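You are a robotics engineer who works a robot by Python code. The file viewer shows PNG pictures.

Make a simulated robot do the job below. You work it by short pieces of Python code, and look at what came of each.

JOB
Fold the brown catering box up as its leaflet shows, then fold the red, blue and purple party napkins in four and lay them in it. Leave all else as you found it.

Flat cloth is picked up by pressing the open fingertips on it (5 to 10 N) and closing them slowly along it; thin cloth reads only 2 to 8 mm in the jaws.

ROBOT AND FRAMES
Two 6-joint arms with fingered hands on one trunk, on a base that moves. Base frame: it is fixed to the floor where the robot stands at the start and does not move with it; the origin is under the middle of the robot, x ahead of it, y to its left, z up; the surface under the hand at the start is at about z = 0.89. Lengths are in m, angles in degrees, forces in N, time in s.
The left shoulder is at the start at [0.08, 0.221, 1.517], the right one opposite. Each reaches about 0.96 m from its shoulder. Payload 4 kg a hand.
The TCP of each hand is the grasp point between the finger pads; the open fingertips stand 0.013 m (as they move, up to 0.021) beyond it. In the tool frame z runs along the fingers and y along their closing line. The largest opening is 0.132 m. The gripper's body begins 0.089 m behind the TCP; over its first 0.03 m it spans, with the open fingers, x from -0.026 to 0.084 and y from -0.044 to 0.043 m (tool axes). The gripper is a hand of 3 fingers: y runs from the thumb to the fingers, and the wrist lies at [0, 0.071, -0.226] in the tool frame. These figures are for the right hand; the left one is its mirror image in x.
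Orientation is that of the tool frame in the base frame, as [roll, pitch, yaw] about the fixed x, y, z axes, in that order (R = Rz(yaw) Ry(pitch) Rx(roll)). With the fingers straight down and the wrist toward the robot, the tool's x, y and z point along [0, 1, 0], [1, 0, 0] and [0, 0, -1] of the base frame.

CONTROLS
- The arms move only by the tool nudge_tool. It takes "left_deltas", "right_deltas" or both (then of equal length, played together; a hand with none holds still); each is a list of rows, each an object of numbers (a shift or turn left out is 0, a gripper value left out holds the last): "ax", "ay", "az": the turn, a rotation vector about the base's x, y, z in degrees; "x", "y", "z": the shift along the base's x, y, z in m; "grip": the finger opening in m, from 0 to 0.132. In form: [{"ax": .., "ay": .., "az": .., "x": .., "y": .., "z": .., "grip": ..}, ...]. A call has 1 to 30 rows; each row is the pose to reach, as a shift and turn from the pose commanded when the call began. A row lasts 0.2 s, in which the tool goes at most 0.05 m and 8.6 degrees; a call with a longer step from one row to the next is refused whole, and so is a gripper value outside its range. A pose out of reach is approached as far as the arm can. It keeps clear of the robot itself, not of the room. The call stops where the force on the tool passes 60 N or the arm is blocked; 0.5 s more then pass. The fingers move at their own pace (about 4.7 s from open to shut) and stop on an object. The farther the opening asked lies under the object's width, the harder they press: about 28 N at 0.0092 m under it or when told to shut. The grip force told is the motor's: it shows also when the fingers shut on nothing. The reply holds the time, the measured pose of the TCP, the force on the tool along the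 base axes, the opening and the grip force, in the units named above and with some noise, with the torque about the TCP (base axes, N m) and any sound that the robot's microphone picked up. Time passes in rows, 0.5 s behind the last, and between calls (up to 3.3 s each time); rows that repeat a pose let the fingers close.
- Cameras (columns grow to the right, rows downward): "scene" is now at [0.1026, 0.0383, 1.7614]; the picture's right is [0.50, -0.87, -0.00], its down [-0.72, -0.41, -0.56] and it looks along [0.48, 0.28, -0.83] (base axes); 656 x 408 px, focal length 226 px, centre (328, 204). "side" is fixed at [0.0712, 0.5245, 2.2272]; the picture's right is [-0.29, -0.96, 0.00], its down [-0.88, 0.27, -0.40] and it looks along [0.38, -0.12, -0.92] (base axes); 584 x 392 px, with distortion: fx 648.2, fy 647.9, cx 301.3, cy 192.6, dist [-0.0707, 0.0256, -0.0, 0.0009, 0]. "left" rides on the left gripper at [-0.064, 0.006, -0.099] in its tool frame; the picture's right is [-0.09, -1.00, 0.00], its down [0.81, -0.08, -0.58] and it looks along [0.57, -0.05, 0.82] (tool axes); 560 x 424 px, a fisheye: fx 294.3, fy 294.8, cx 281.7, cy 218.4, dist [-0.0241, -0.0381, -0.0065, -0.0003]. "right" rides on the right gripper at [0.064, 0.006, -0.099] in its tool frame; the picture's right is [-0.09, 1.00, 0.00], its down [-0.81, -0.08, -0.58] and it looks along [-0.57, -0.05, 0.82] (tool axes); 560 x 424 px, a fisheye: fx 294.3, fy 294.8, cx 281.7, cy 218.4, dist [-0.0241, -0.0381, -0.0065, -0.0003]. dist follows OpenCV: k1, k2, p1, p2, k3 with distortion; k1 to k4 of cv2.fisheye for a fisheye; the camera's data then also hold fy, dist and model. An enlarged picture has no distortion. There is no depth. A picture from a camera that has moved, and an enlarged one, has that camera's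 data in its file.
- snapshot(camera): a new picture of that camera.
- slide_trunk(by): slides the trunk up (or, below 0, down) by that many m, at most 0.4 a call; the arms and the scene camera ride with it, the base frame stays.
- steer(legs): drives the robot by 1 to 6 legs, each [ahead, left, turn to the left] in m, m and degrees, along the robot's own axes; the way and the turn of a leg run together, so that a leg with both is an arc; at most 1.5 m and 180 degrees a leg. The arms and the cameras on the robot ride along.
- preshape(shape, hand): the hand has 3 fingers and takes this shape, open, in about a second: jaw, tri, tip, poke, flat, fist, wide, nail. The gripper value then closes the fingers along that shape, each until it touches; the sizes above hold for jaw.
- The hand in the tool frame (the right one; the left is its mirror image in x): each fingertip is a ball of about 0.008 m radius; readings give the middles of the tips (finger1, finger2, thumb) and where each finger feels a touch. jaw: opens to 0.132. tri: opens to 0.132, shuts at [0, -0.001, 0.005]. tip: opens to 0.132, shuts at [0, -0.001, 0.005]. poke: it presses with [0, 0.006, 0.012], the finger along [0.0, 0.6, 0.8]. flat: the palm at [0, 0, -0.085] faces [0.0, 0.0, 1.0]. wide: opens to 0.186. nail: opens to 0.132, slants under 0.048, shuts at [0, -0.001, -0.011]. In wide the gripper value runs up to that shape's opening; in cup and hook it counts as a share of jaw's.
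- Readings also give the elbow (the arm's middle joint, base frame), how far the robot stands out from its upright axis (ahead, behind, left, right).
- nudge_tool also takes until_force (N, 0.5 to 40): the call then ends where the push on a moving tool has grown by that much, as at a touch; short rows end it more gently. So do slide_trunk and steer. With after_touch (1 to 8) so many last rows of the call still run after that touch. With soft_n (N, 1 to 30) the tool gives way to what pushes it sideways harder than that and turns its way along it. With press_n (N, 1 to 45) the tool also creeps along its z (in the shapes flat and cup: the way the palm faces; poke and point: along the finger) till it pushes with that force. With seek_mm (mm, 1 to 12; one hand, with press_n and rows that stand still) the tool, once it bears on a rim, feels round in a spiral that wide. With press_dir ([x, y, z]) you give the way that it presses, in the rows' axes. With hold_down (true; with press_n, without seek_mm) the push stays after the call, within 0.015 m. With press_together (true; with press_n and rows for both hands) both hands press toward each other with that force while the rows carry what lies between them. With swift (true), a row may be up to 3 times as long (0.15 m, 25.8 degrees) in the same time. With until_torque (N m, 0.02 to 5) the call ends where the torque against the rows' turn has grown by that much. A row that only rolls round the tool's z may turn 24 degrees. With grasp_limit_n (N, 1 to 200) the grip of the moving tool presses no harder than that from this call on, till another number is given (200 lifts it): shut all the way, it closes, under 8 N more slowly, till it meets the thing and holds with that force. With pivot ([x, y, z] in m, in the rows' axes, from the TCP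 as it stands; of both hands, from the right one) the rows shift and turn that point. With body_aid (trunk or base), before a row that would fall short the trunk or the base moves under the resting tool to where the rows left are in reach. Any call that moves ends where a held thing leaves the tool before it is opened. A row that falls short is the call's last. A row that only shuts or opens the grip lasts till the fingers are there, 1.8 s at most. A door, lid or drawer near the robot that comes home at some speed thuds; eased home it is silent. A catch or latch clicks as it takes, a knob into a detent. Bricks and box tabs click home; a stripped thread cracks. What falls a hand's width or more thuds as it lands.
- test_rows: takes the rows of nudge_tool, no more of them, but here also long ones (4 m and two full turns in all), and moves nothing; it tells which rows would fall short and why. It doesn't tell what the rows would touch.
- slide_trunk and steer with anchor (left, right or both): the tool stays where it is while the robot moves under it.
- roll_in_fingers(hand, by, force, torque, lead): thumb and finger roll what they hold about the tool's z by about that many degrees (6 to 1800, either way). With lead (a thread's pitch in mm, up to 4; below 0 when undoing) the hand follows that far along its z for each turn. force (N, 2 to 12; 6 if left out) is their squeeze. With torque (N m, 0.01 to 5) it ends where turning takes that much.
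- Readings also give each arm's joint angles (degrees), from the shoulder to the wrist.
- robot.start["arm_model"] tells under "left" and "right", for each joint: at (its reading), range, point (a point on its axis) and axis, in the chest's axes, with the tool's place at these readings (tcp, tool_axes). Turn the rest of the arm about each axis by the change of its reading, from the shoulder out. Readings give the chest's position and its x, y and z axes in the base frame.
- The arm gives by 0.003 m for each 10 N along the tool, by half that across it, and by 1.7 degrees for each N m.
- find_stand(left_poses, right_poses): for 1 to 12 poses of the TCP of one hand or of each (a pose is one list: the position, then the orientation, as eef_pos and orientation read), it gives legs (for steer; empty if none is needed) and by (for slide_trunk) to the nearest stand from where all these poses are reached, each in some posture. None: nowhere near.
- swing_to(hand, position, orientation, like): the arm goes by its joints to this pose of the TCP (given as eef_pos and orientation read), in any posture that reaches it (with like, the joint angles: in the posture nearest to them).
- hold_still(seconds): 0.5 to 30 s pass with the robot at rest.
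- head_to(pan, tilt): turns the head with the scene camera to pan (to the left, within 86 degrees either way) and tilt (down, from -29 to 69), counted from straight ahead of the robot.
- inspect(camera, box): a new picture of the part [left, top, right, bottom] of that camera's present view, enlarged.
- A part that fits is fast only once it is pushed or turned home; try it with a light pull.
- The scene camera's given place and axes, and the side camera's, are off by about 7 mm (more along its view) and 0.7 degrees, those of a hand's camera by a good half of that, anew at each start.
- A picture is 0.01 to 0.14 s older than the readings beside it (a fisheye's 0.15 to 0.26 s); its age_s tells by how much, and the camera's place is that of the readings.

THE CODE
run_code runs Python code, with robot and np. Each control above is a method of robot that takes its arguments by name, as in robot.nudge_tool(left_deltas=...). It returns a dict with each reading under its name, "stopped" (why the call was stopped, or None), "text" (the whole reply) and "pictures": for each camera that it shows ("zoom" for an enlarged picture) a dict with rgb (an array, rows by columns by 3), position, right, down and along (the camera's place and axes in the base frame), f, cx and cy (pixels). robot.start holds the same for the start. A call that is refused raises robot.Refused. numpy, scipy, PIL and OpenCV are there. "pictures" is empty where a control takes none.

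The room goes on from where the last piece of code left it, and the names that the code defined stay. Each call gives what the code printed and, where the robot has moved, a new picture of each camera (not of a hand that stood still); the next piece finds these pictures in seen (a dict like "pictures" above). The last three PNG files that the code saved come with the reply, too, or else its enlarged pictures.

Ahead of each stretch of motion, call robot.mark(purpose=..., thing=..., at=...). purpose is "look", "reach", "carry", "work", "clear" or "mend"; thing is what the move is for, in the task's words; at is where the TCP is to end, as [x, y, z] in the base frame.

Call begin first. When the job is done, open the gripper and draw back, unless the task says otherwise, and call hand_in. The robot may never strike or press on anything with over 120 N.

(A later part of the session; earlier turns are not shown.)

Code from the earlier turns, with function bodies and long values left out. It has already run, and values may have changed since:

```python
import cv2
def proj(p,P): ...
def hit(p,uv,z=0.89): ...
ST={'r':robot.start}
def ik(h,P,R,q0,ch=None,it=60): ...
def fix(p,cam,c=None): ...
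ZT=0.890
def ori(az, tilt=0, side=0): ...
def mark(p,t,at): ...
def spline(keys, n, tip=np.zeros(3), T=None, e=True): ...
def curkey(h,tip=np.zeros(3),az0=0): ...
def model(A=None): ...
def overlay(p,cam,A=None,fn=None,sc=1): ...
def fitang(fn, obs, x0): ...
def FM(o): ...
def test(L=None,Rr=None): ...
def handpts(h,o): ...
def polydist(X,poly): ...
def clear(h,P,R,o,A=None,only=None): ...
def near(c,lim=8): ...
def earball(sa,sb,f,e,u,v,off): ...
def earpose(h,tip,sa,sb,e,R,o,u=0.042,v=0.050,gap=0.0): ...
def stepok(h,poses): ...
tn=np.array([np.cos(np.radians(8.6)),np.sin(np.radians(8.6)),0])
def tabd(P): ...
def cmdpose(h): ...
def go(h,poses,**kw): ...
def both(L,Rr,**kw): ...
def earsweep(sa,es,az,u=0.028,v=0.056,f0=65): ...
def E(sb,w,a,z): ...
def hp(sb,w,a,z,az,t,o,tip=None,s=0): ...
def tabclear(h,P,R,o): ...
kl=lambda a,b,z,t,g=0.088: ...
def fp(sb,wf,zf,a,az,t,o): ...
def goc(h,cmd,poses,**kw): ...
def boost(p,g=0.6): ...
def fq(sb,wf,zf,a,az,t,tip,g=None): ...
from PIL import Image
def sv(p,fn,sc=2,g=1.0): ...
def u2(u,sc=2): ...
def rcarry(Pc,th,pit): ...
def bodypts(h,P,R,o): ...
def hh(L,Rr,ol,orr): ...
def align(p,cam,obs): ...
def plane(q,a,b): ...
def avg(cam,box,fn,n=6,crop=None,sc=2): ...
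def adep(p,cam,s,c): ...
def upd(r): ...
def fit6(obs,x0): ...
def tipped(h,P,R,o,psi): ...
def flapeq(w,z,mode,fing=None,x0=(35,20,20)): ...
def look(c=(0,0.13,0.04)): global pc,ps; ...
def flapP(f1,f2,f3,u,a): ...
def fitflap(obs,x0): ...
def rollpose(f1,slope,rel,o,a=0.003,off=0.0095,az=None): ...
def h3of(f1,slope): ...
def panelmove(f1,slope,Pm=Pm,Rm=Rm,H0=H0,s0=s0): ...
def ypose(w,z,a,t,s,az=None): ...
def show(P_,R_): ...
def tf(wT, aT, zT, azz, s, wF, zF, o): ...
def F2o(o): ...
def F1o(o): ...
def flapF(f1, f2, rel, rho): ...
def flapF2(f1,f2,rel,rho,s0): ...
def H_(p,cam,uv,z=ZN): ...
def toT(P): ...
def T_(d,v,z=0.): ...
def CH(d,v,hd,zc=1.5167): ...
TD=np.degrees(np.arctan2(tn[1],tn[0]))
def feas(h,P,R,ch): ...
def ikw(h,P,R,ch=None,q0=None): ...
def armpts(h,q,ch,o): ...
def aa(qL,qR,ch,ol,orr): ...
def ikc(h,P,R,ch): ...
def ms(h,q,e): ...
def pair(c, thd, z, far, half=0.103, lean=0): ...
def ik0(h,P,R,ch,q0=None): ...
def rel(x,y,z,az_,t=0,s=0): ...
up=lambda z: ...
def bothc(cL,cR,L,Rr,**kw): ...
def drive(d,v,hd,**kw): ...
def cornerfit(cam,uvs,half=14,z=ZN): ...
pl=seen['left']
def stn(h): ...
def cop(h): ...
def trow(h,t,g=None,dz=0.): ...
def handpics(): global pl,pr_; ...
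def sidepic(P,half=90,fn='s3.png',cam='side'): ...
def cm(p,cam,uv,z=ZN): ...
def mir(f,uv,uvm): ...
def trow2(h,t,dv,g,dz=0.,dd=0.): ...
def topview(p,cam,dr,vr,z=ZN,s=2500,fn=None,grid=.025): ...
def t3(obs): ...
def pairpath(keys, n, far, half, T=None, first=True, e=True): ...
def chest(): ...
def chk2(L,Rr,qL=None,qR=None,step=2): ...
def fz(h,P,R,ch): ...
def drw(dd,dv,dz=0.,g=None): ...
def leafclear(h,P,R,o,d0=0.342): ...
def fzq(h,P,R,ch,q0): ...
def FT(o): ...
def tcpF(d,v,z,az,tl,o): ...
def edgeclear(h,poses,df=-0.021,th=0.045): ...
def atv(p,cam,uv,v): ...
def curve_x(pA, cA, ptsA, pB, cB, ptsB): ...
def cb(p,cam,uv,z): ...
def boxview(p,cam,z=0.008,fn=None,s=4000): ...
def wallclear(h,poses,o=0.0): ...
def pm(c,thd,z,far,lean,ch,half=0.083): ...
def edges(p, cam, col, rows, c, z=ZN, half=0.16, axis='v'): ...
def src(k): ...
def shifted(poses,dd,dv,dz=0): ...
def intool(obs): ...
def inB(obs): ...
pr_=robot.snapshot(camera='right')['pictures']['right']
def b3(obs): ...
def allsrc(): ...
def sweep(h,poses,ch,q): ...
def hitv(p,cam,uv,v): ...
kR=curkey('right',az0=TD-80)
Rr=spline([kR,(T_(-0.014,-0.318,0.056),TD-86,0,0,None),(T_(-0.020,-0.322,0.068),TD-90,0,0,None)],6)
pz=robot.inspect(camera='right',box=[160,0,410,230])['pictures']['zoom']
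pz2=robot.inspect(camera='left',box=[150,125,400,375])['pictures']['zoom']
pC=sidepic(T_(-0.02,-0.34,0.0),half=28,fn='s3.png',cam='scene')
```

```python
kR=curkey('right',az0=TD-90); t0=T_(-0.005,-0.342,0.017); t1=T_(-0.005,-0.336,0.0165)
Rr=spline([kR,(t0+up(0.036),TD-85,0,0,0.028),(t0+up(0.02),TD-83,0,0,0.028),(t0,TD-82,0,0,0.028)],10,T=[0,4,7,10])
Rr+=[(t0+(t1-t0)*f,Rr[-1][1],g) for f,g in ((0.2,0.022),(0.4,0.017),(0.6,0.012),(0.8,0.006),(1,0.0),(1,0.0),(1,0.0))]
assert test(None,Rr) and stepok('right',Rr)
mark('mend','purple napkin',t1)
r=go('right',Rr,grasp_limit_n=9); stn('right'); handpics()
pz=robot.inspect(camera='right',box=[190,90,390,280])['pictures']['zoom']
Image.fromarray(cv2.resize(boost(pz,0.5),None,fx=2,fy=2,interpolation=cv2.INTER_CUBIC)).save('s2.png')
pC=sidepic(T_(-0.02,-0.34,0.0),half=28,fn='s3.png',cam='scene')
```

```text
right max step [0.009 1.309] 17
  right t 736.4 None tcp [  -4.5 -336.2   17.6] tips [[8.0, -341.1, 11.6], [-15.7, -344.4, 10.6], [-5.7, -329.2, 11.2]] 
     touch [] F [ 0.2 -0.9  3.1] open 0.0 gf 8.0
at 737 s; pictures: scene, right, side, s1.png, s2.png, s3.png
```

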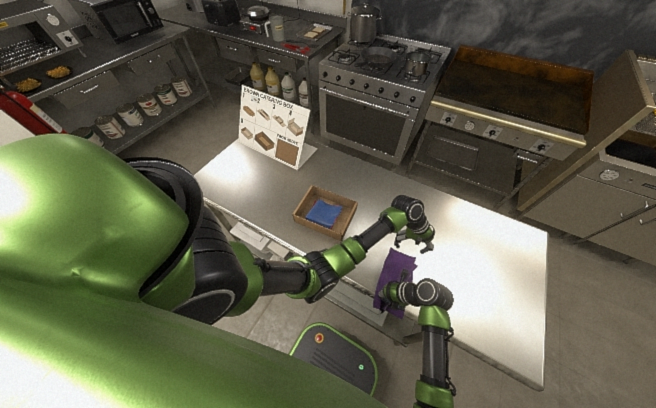

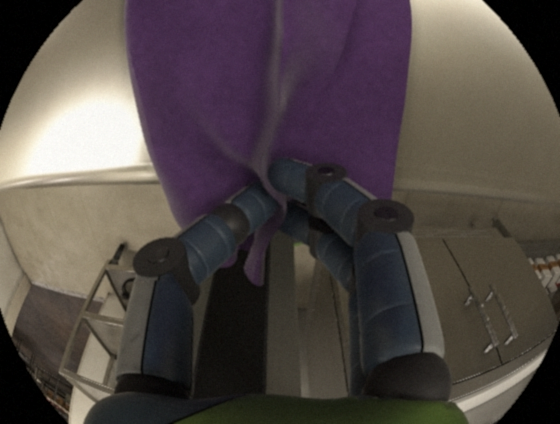

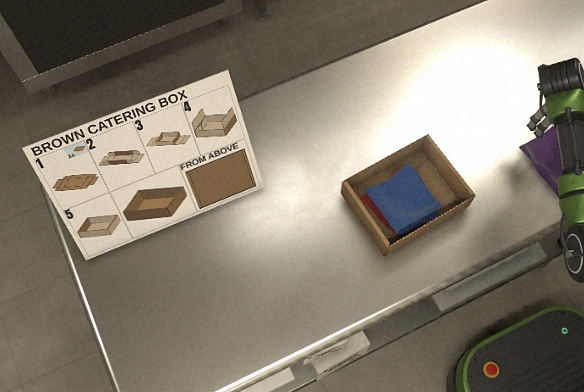

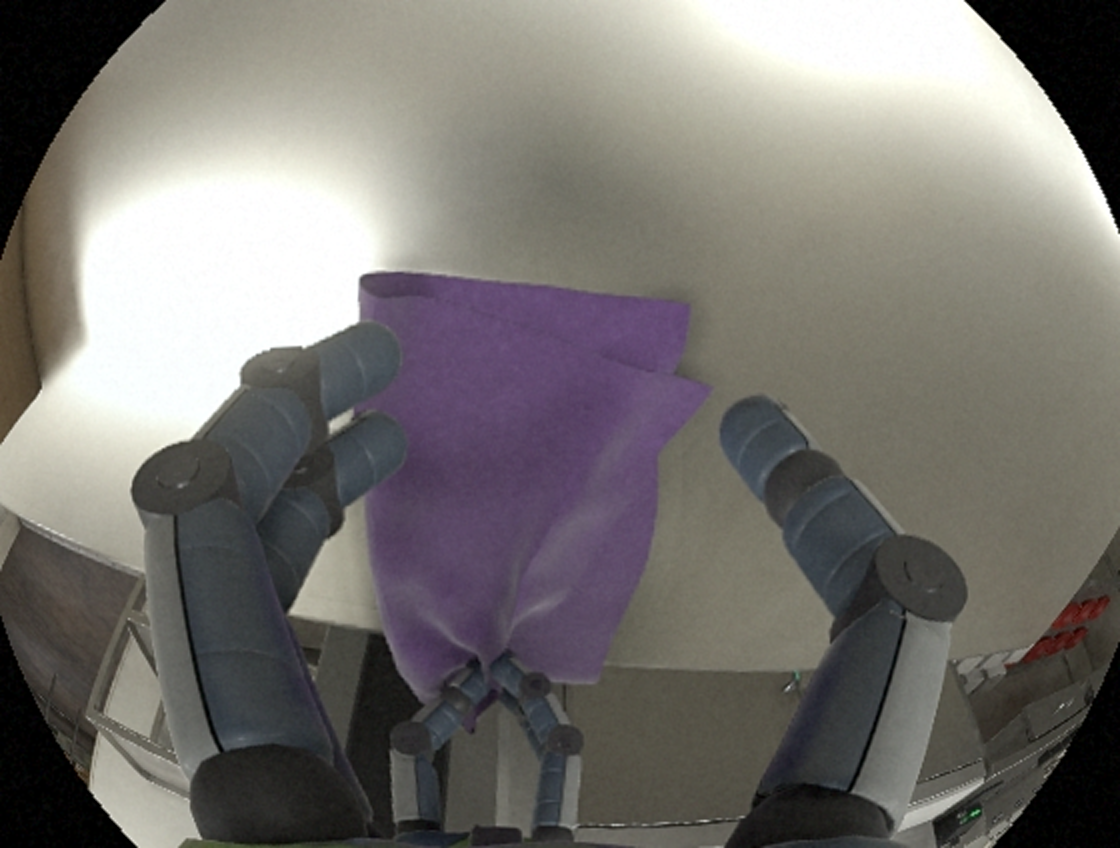

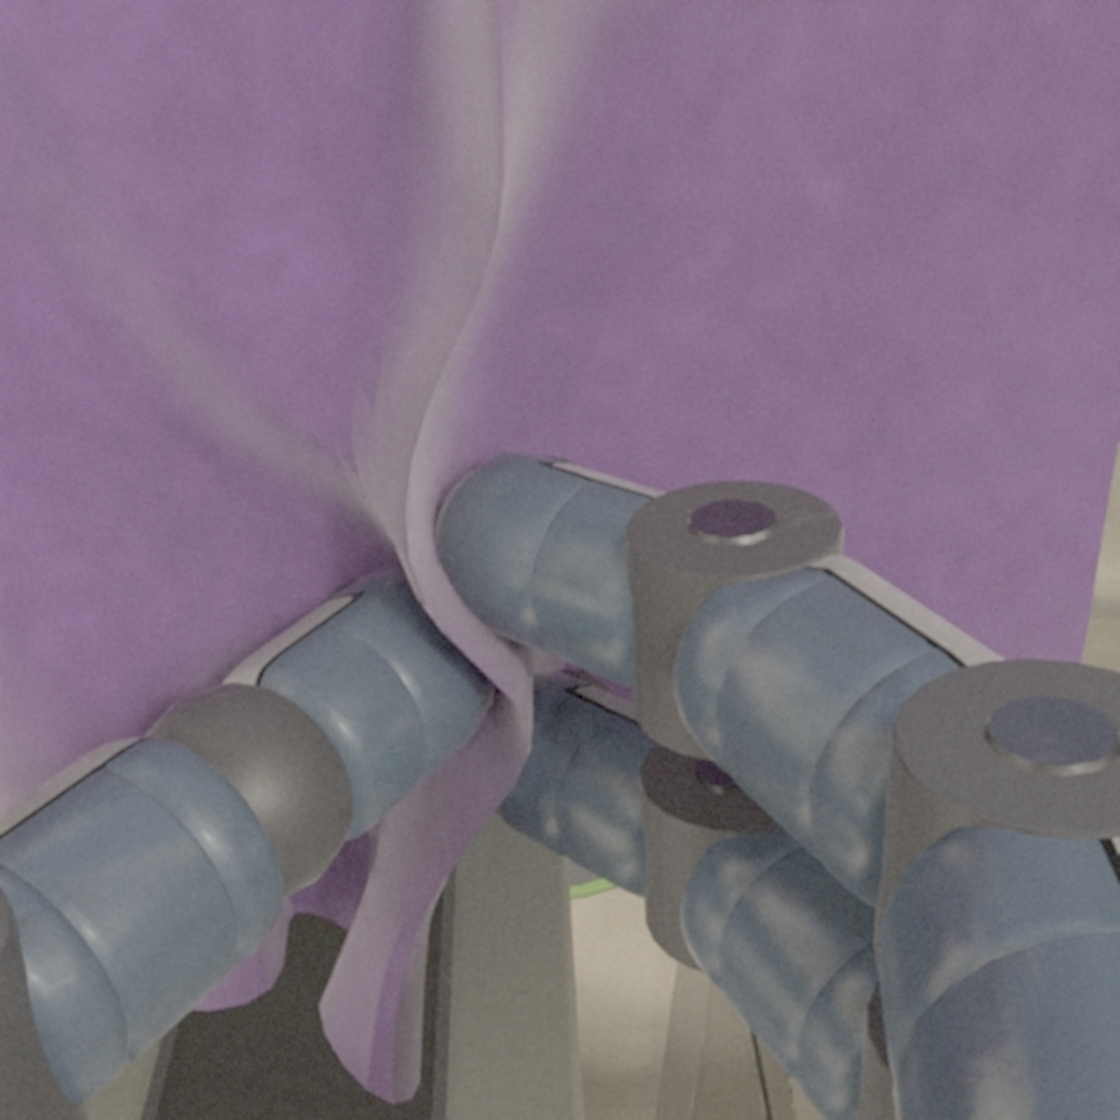

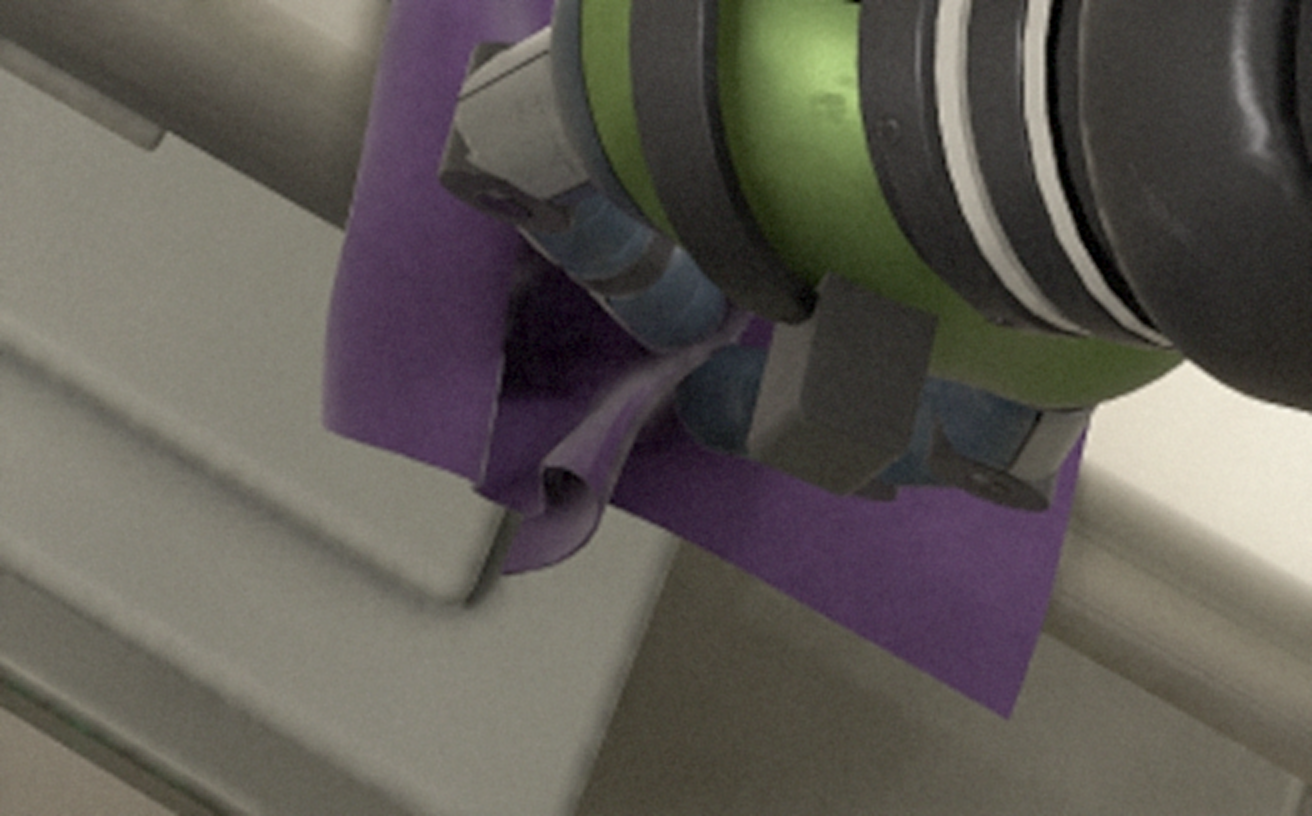

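```python
kR=curkey('right',az0=TD-80)
Rr=spline([kR,(T_(-0.004,-0.334,0.04),TD-85,0,0,None),(T_(0.0,-0.330,0.066),TD-90,0,0,None)],8)
mark('mend','purple napkin',Rr[-1][0]); r=go('right',Rr); stn('right')
handpics()
pC=sidepic(T_(0.05,-0.32,0.02),half=50,fn='s3.png',cam='scene')
```

```text
right t 738.9 None tcp [   0.2 -329.8   65.4] tips [[13.0, -334.7, 59.7], [-12.0, -336.4, 58.4], [0.0, -323.0, 60.2]] 
     touch [] F [-0.1 -0.2 -0.7] open 0.0 gf 8.8
at 739 s; pictures: scene, right, side, s1.png, s2.png, s3.png
```

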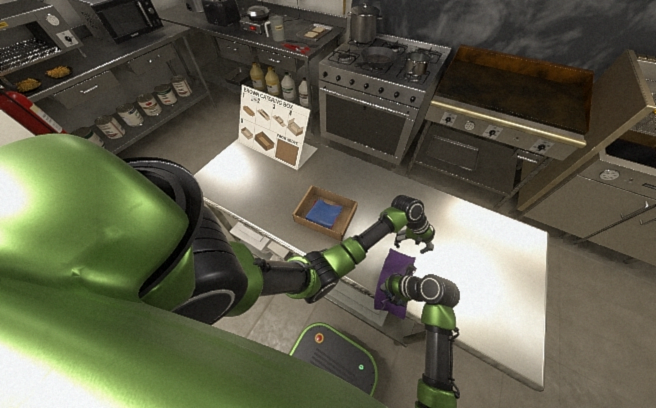

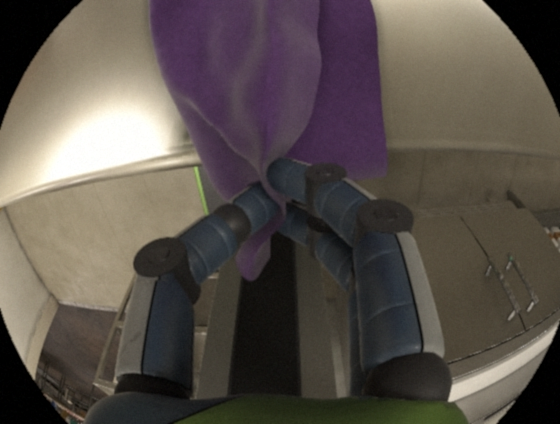

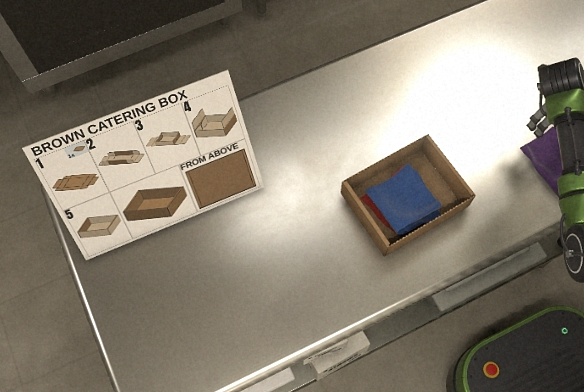

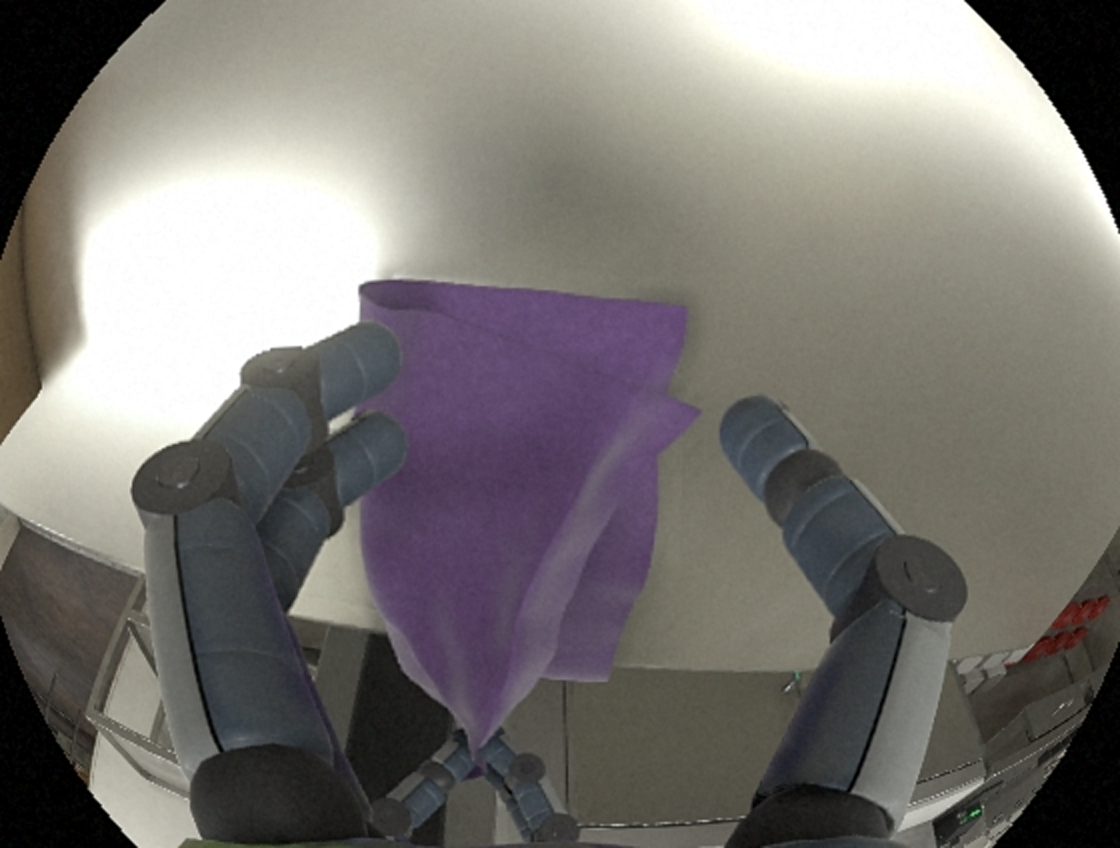

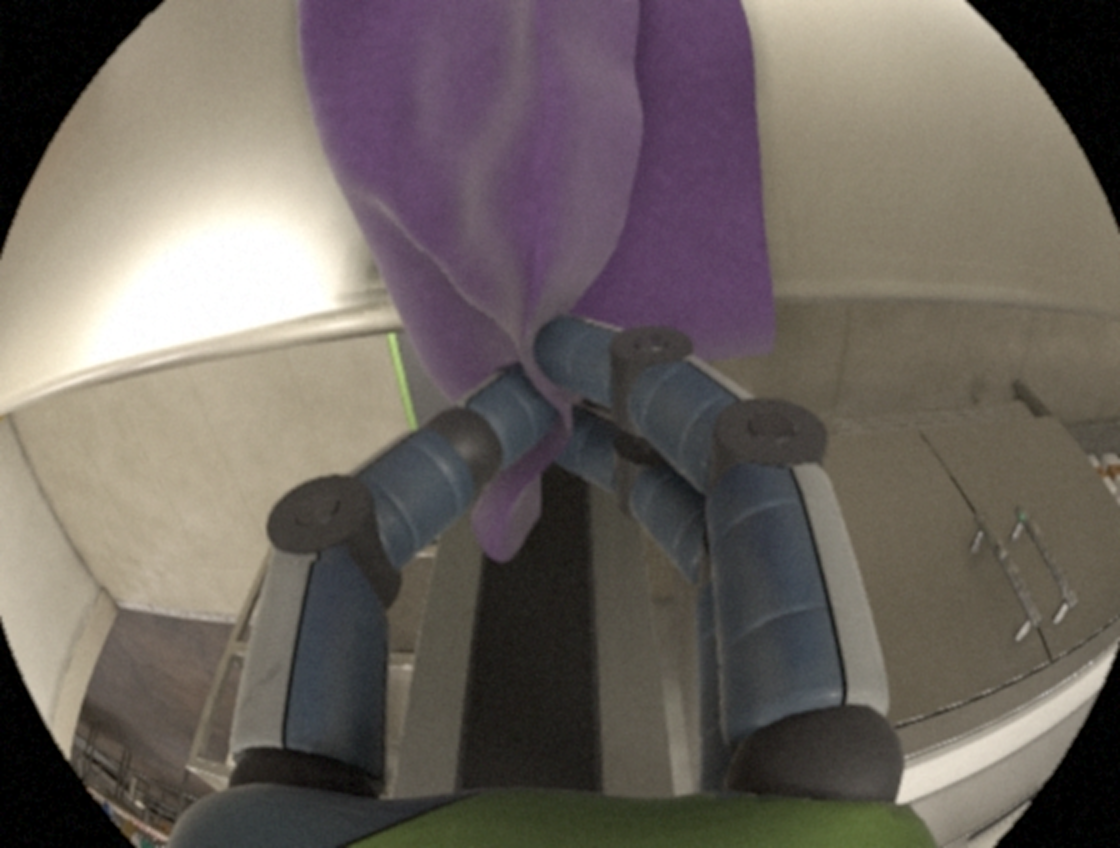

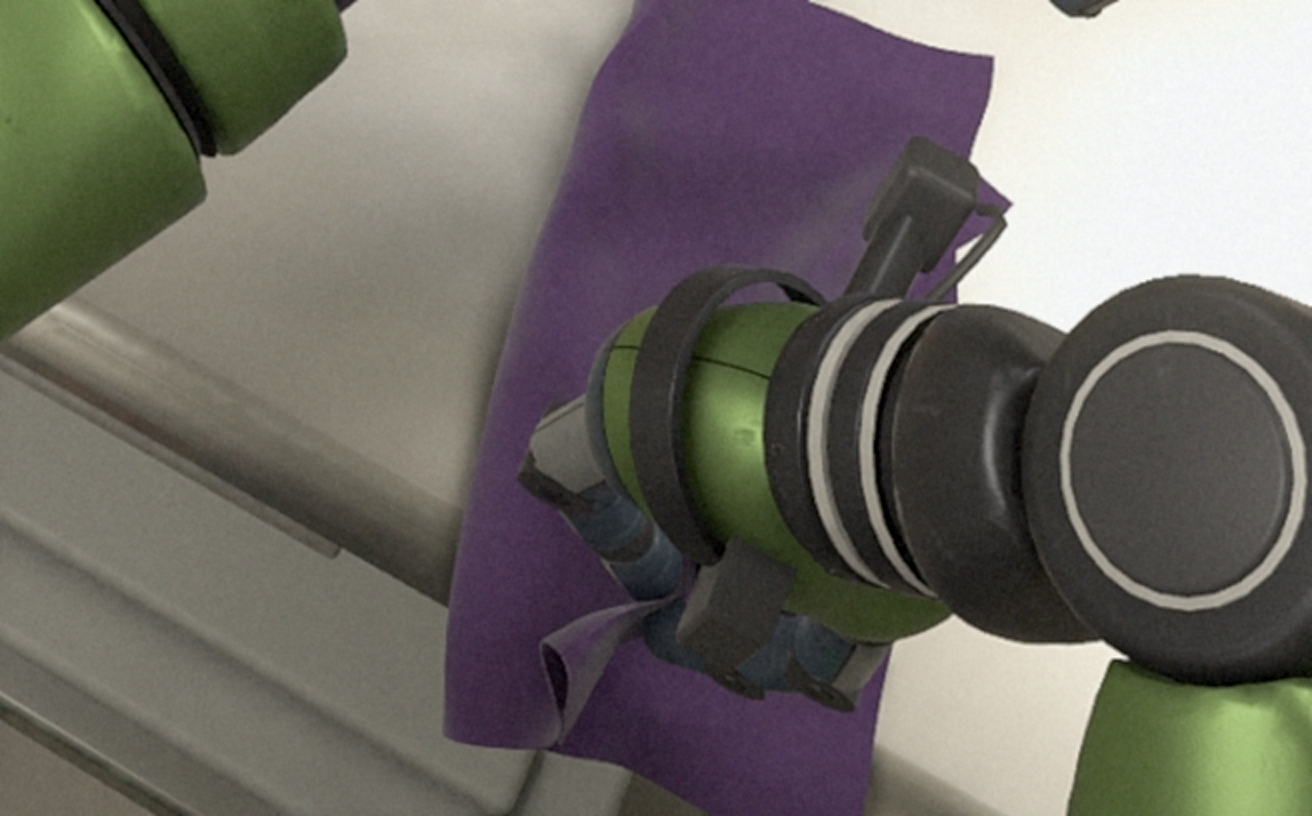

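```python
pz=robot.inspect(camera='right',box=[150,0,400,150])['pictures']['zoom']
Image.fromarray(cv2.resize(boost(pz,0.5),None,fx=2,fy=2,interpolation=cv2.INTER_CUBIC)).save('s1.png')
pz2=robot.inspect(camera='left',box=[220,140,390,330])['pictures']['zoom']
Image.fromarray(cv2.resize(boost(pz2,0.5),None,fx=2,fy=2,interpolation=cv2.INTER_CUBIC)).save('s2.png')
pC=sidepic(T_(0.15,-0.35,0.01),half=24,fn='s3.png',cam='scene')
qL=np.array(ST['r']['left_joint angles'],float); qR=np.array(ST['r']['right_joint angles'],float)
for d in (0.135,0.145):
    for sd in (0,8,-8):
        q,e=ik('left',T_(d,-0.35,0.017),ori(TD+78,0,sd),qL); print(d,sd,ms('left',q,e),aa(q,qR,chest(),0.03,0.0),round(ori(TD+78,0,sd)[:,2]@tn,2))
```

```text
0.135 0  35 (11, 'ball', 'cam') 0.0
0.135 8  31 (32, 'ball', 'cam') -0.14
0.135 -8  41 (-9, 'ball', 'cam') 0.14
0.145 0  35 (21, 'ball', 'cam') 0.0
0.145 8  31 (42, 'ball', 'cam') -0.14
0.145 -8  41 (1, 'ball', 'cam') 0.14
at 739 s; pictures: s1.png, s2.png, s3.png
```

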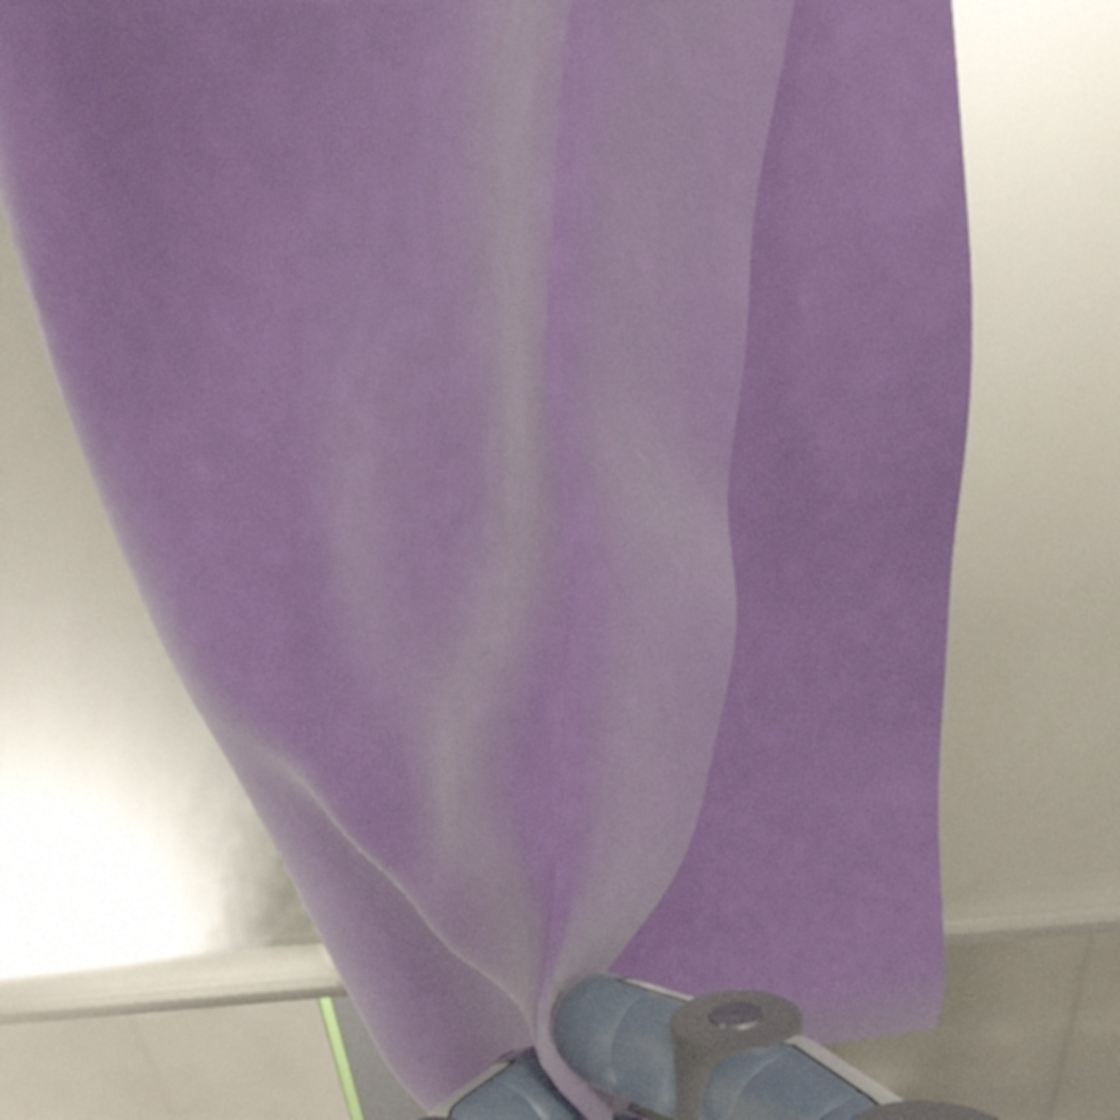

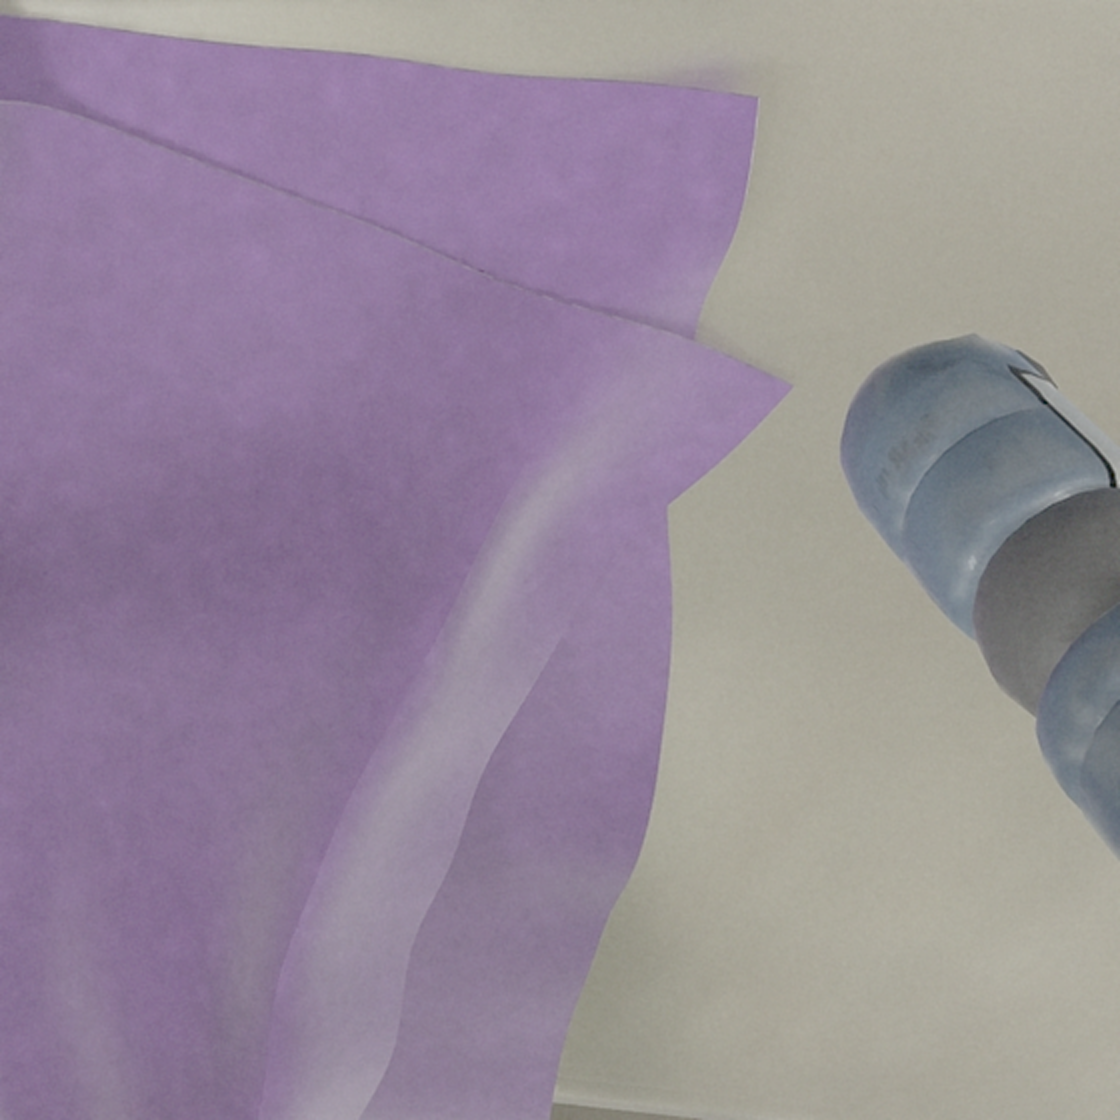

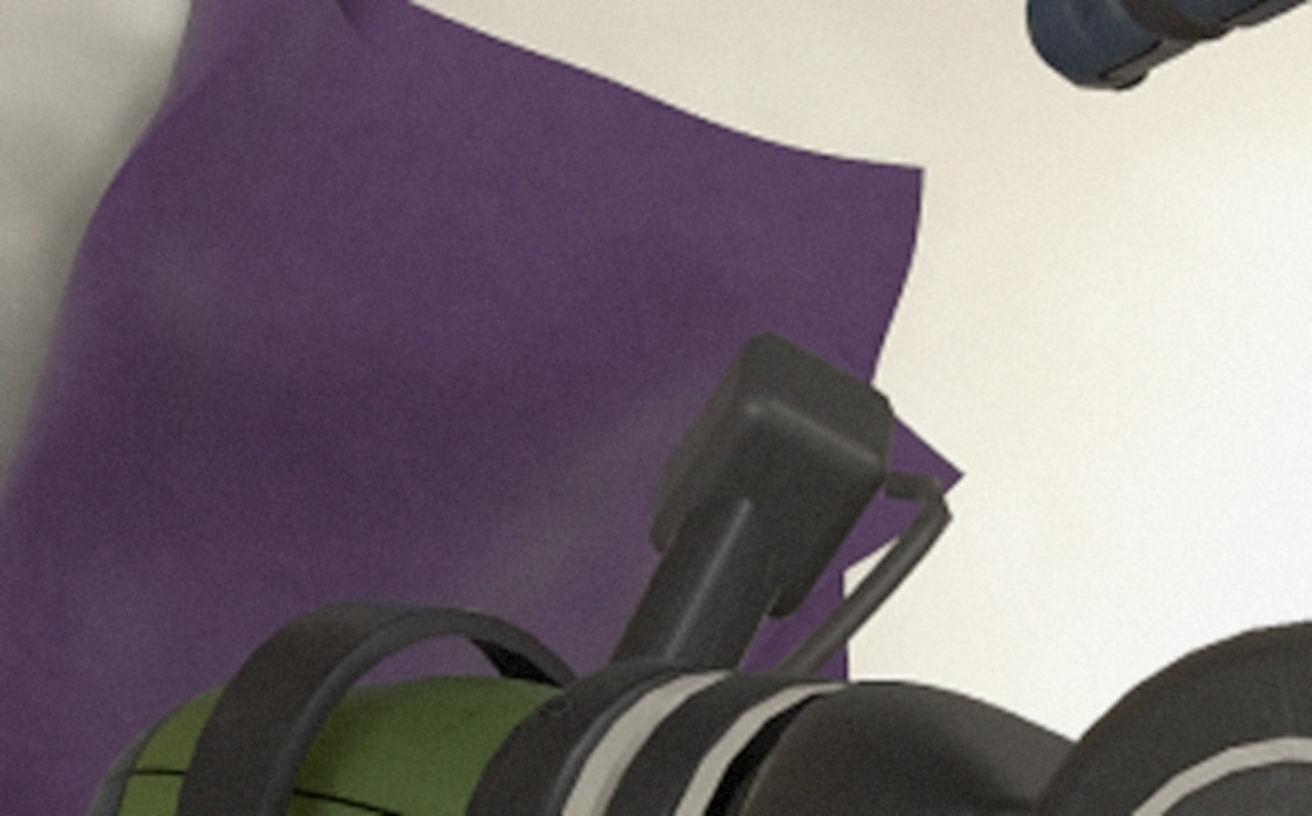

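```python
import inspect
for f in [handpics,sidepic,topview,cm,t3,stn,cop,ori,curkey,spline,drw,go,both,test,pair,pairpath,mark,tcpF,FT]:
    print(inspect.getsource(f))
print(stn('left'),stn('right'))
pl,pr_=handpics()
```

```text
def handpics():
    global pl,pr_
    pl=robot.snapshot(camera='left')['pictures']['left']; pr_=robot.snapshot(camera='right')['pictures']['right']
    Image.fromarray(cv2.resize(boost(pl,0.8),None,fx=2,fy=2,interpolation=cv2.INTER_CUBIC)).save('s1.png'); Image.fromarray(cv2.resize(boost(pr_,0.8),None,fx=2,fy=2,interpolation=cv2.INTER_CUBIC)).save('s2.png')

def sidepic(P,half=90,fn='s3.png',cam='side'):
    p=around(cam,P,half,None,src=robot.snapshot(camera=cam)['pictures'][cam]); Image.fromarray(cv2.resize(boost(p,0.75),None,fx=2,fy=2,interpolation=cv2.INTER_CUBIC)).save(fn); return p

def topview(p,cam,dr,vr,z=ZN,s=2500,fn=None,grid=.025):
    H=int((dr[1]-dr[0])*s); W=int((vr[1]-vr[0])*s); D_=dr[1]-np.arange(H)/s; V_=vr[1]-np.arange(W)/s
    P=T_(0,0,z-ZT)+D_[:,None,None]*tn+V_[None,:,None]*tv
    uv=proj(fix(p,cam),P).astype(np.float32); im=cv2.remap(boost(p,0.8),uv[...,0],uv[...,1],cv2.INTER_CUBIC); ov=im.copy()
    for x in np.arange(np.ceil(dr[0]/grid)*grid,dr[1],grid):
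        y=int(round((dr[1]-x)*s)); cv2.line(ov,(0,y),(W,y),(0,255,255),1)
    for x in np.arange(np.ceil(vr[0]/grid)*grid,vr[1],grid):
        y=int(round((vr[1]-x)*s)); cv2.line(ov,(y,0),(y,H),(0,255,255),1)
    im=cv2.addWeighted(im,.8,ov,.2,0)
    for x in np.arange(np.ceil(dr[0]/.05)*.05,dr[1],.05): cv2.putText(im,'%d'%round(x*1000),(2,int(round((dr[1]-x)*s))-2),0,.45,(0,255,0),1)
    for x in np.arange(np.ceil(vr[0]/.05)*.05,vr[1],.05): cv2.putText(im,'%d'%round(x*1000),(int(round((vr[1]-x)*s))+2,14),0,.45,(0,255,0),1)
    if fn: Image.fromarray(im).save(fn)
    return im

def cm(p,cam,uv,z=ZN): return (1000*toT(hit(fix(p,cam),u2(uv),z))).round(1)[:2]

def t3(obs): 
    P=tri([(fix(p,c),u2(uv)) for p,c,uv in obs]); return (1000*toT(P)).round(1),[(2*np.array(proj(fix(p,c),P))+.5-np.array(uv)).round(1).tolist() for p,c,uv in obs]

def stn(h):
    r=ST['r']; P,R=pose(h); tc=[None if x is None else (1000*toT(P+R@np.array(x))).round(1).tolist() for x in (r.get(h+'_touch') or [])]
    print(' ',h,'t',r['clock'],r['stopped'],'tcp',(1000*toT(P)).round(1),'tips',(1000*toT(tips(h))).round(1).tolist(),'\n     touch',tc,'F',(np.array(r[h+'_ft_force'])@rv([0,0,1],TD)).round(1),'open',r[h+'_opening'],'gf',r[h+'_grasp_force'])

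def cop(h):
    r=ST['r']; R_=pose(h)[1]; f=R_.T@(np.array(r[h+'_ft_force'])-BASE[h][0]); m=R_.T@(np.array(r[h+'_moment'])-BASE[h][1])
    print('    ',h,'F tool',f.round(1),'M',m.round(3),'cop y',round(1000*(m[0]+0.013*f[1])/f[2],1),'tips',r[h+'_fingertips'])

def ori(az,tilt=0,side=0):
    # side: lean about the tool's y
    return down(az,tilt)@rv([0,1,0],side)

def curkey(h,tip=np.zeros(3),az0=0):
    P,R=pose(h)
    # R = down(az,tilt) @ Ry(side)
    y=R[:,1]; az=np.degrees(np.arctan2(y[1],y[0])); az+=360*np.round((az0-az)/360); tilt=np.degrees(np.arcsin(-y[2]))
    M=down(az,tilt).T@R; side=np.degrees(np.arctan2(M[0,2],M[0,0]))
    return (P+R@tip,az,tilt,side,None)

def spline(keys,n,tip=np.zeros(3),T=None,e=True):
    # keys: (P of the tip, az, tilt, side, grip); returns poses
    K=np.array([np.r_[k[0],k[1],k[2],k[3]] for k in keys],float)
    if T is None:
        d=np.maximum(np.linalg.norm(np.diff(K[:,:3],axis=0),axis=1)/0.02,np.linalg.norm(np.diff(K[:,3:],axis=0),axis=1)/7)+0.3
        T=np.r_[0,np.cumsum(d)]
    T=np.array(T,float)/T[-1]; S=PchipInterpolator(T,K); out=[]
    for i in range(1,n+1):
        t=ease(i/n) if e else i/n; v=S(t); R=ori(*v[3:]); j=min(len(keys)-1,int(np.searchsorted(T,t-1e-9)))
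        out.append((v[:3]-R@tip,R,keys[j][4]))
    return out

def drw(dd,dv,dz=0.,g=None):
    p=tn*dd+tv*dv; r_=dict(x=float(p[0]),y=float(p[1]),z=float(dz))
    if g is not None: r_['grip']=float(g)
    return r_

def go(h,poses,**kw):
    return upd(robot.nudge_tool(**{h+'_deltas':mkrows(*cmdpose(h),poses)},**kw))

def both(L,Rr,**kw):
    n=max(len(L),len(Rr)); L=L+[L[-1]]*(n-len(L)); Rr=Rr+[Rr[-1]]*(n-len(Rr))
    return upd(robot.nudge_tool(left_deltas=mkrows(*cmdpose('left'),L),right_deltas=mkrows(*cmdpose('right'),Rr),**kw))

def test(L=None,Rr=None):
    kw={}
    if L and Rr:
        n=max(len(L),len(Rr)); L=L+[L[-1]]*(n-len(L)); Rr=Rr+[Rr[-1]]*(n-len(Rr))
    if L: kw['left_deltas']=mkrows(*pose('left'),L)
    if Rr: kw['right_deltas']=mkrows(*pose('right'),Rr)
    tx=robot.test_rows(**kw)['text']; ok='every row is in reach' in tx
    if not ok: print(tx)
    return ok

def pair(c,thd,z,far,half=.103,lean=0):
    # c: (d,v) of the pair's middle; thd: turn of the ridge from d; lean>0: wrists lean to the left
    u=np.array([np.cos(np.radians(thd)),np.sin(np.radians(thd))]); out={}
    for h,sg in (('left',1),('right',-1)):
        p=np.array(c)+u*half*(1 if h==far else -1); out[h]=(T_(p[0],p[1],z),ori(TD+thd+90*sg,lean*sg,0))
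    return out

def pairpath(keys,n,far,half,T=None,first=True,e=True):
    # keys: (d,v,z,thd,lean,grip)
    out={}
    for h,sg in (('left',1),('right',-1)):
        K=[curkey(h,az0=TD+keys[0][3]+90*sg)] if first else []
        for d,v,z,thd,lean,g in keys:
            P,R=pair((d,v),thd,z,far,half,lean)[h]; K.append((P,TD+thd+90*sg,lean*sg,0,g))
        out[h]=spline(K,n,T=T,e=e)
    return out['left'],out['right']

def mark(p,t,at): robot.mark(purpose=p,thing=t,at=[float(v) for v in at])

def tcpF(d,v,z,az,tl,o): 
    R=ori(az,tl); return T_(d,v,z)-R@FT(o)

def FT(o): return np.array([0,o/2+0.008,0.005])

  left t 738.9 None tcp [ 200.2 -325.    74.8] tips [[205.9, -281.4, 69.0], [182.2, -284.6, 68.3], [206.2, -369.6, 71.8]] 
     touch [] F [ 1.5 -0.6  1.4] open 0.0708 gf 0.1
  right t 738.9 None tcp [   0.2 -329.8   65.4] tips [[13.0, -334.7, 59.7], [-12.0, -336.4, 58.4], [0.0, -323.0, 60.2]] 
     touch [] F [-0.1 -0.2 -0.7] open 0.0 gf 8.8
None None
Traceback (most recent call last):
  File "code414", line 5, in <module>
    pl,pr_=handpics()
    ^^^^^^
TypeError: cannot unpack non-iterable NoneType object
at 739 s; pictures: s1.png, s2.png
```

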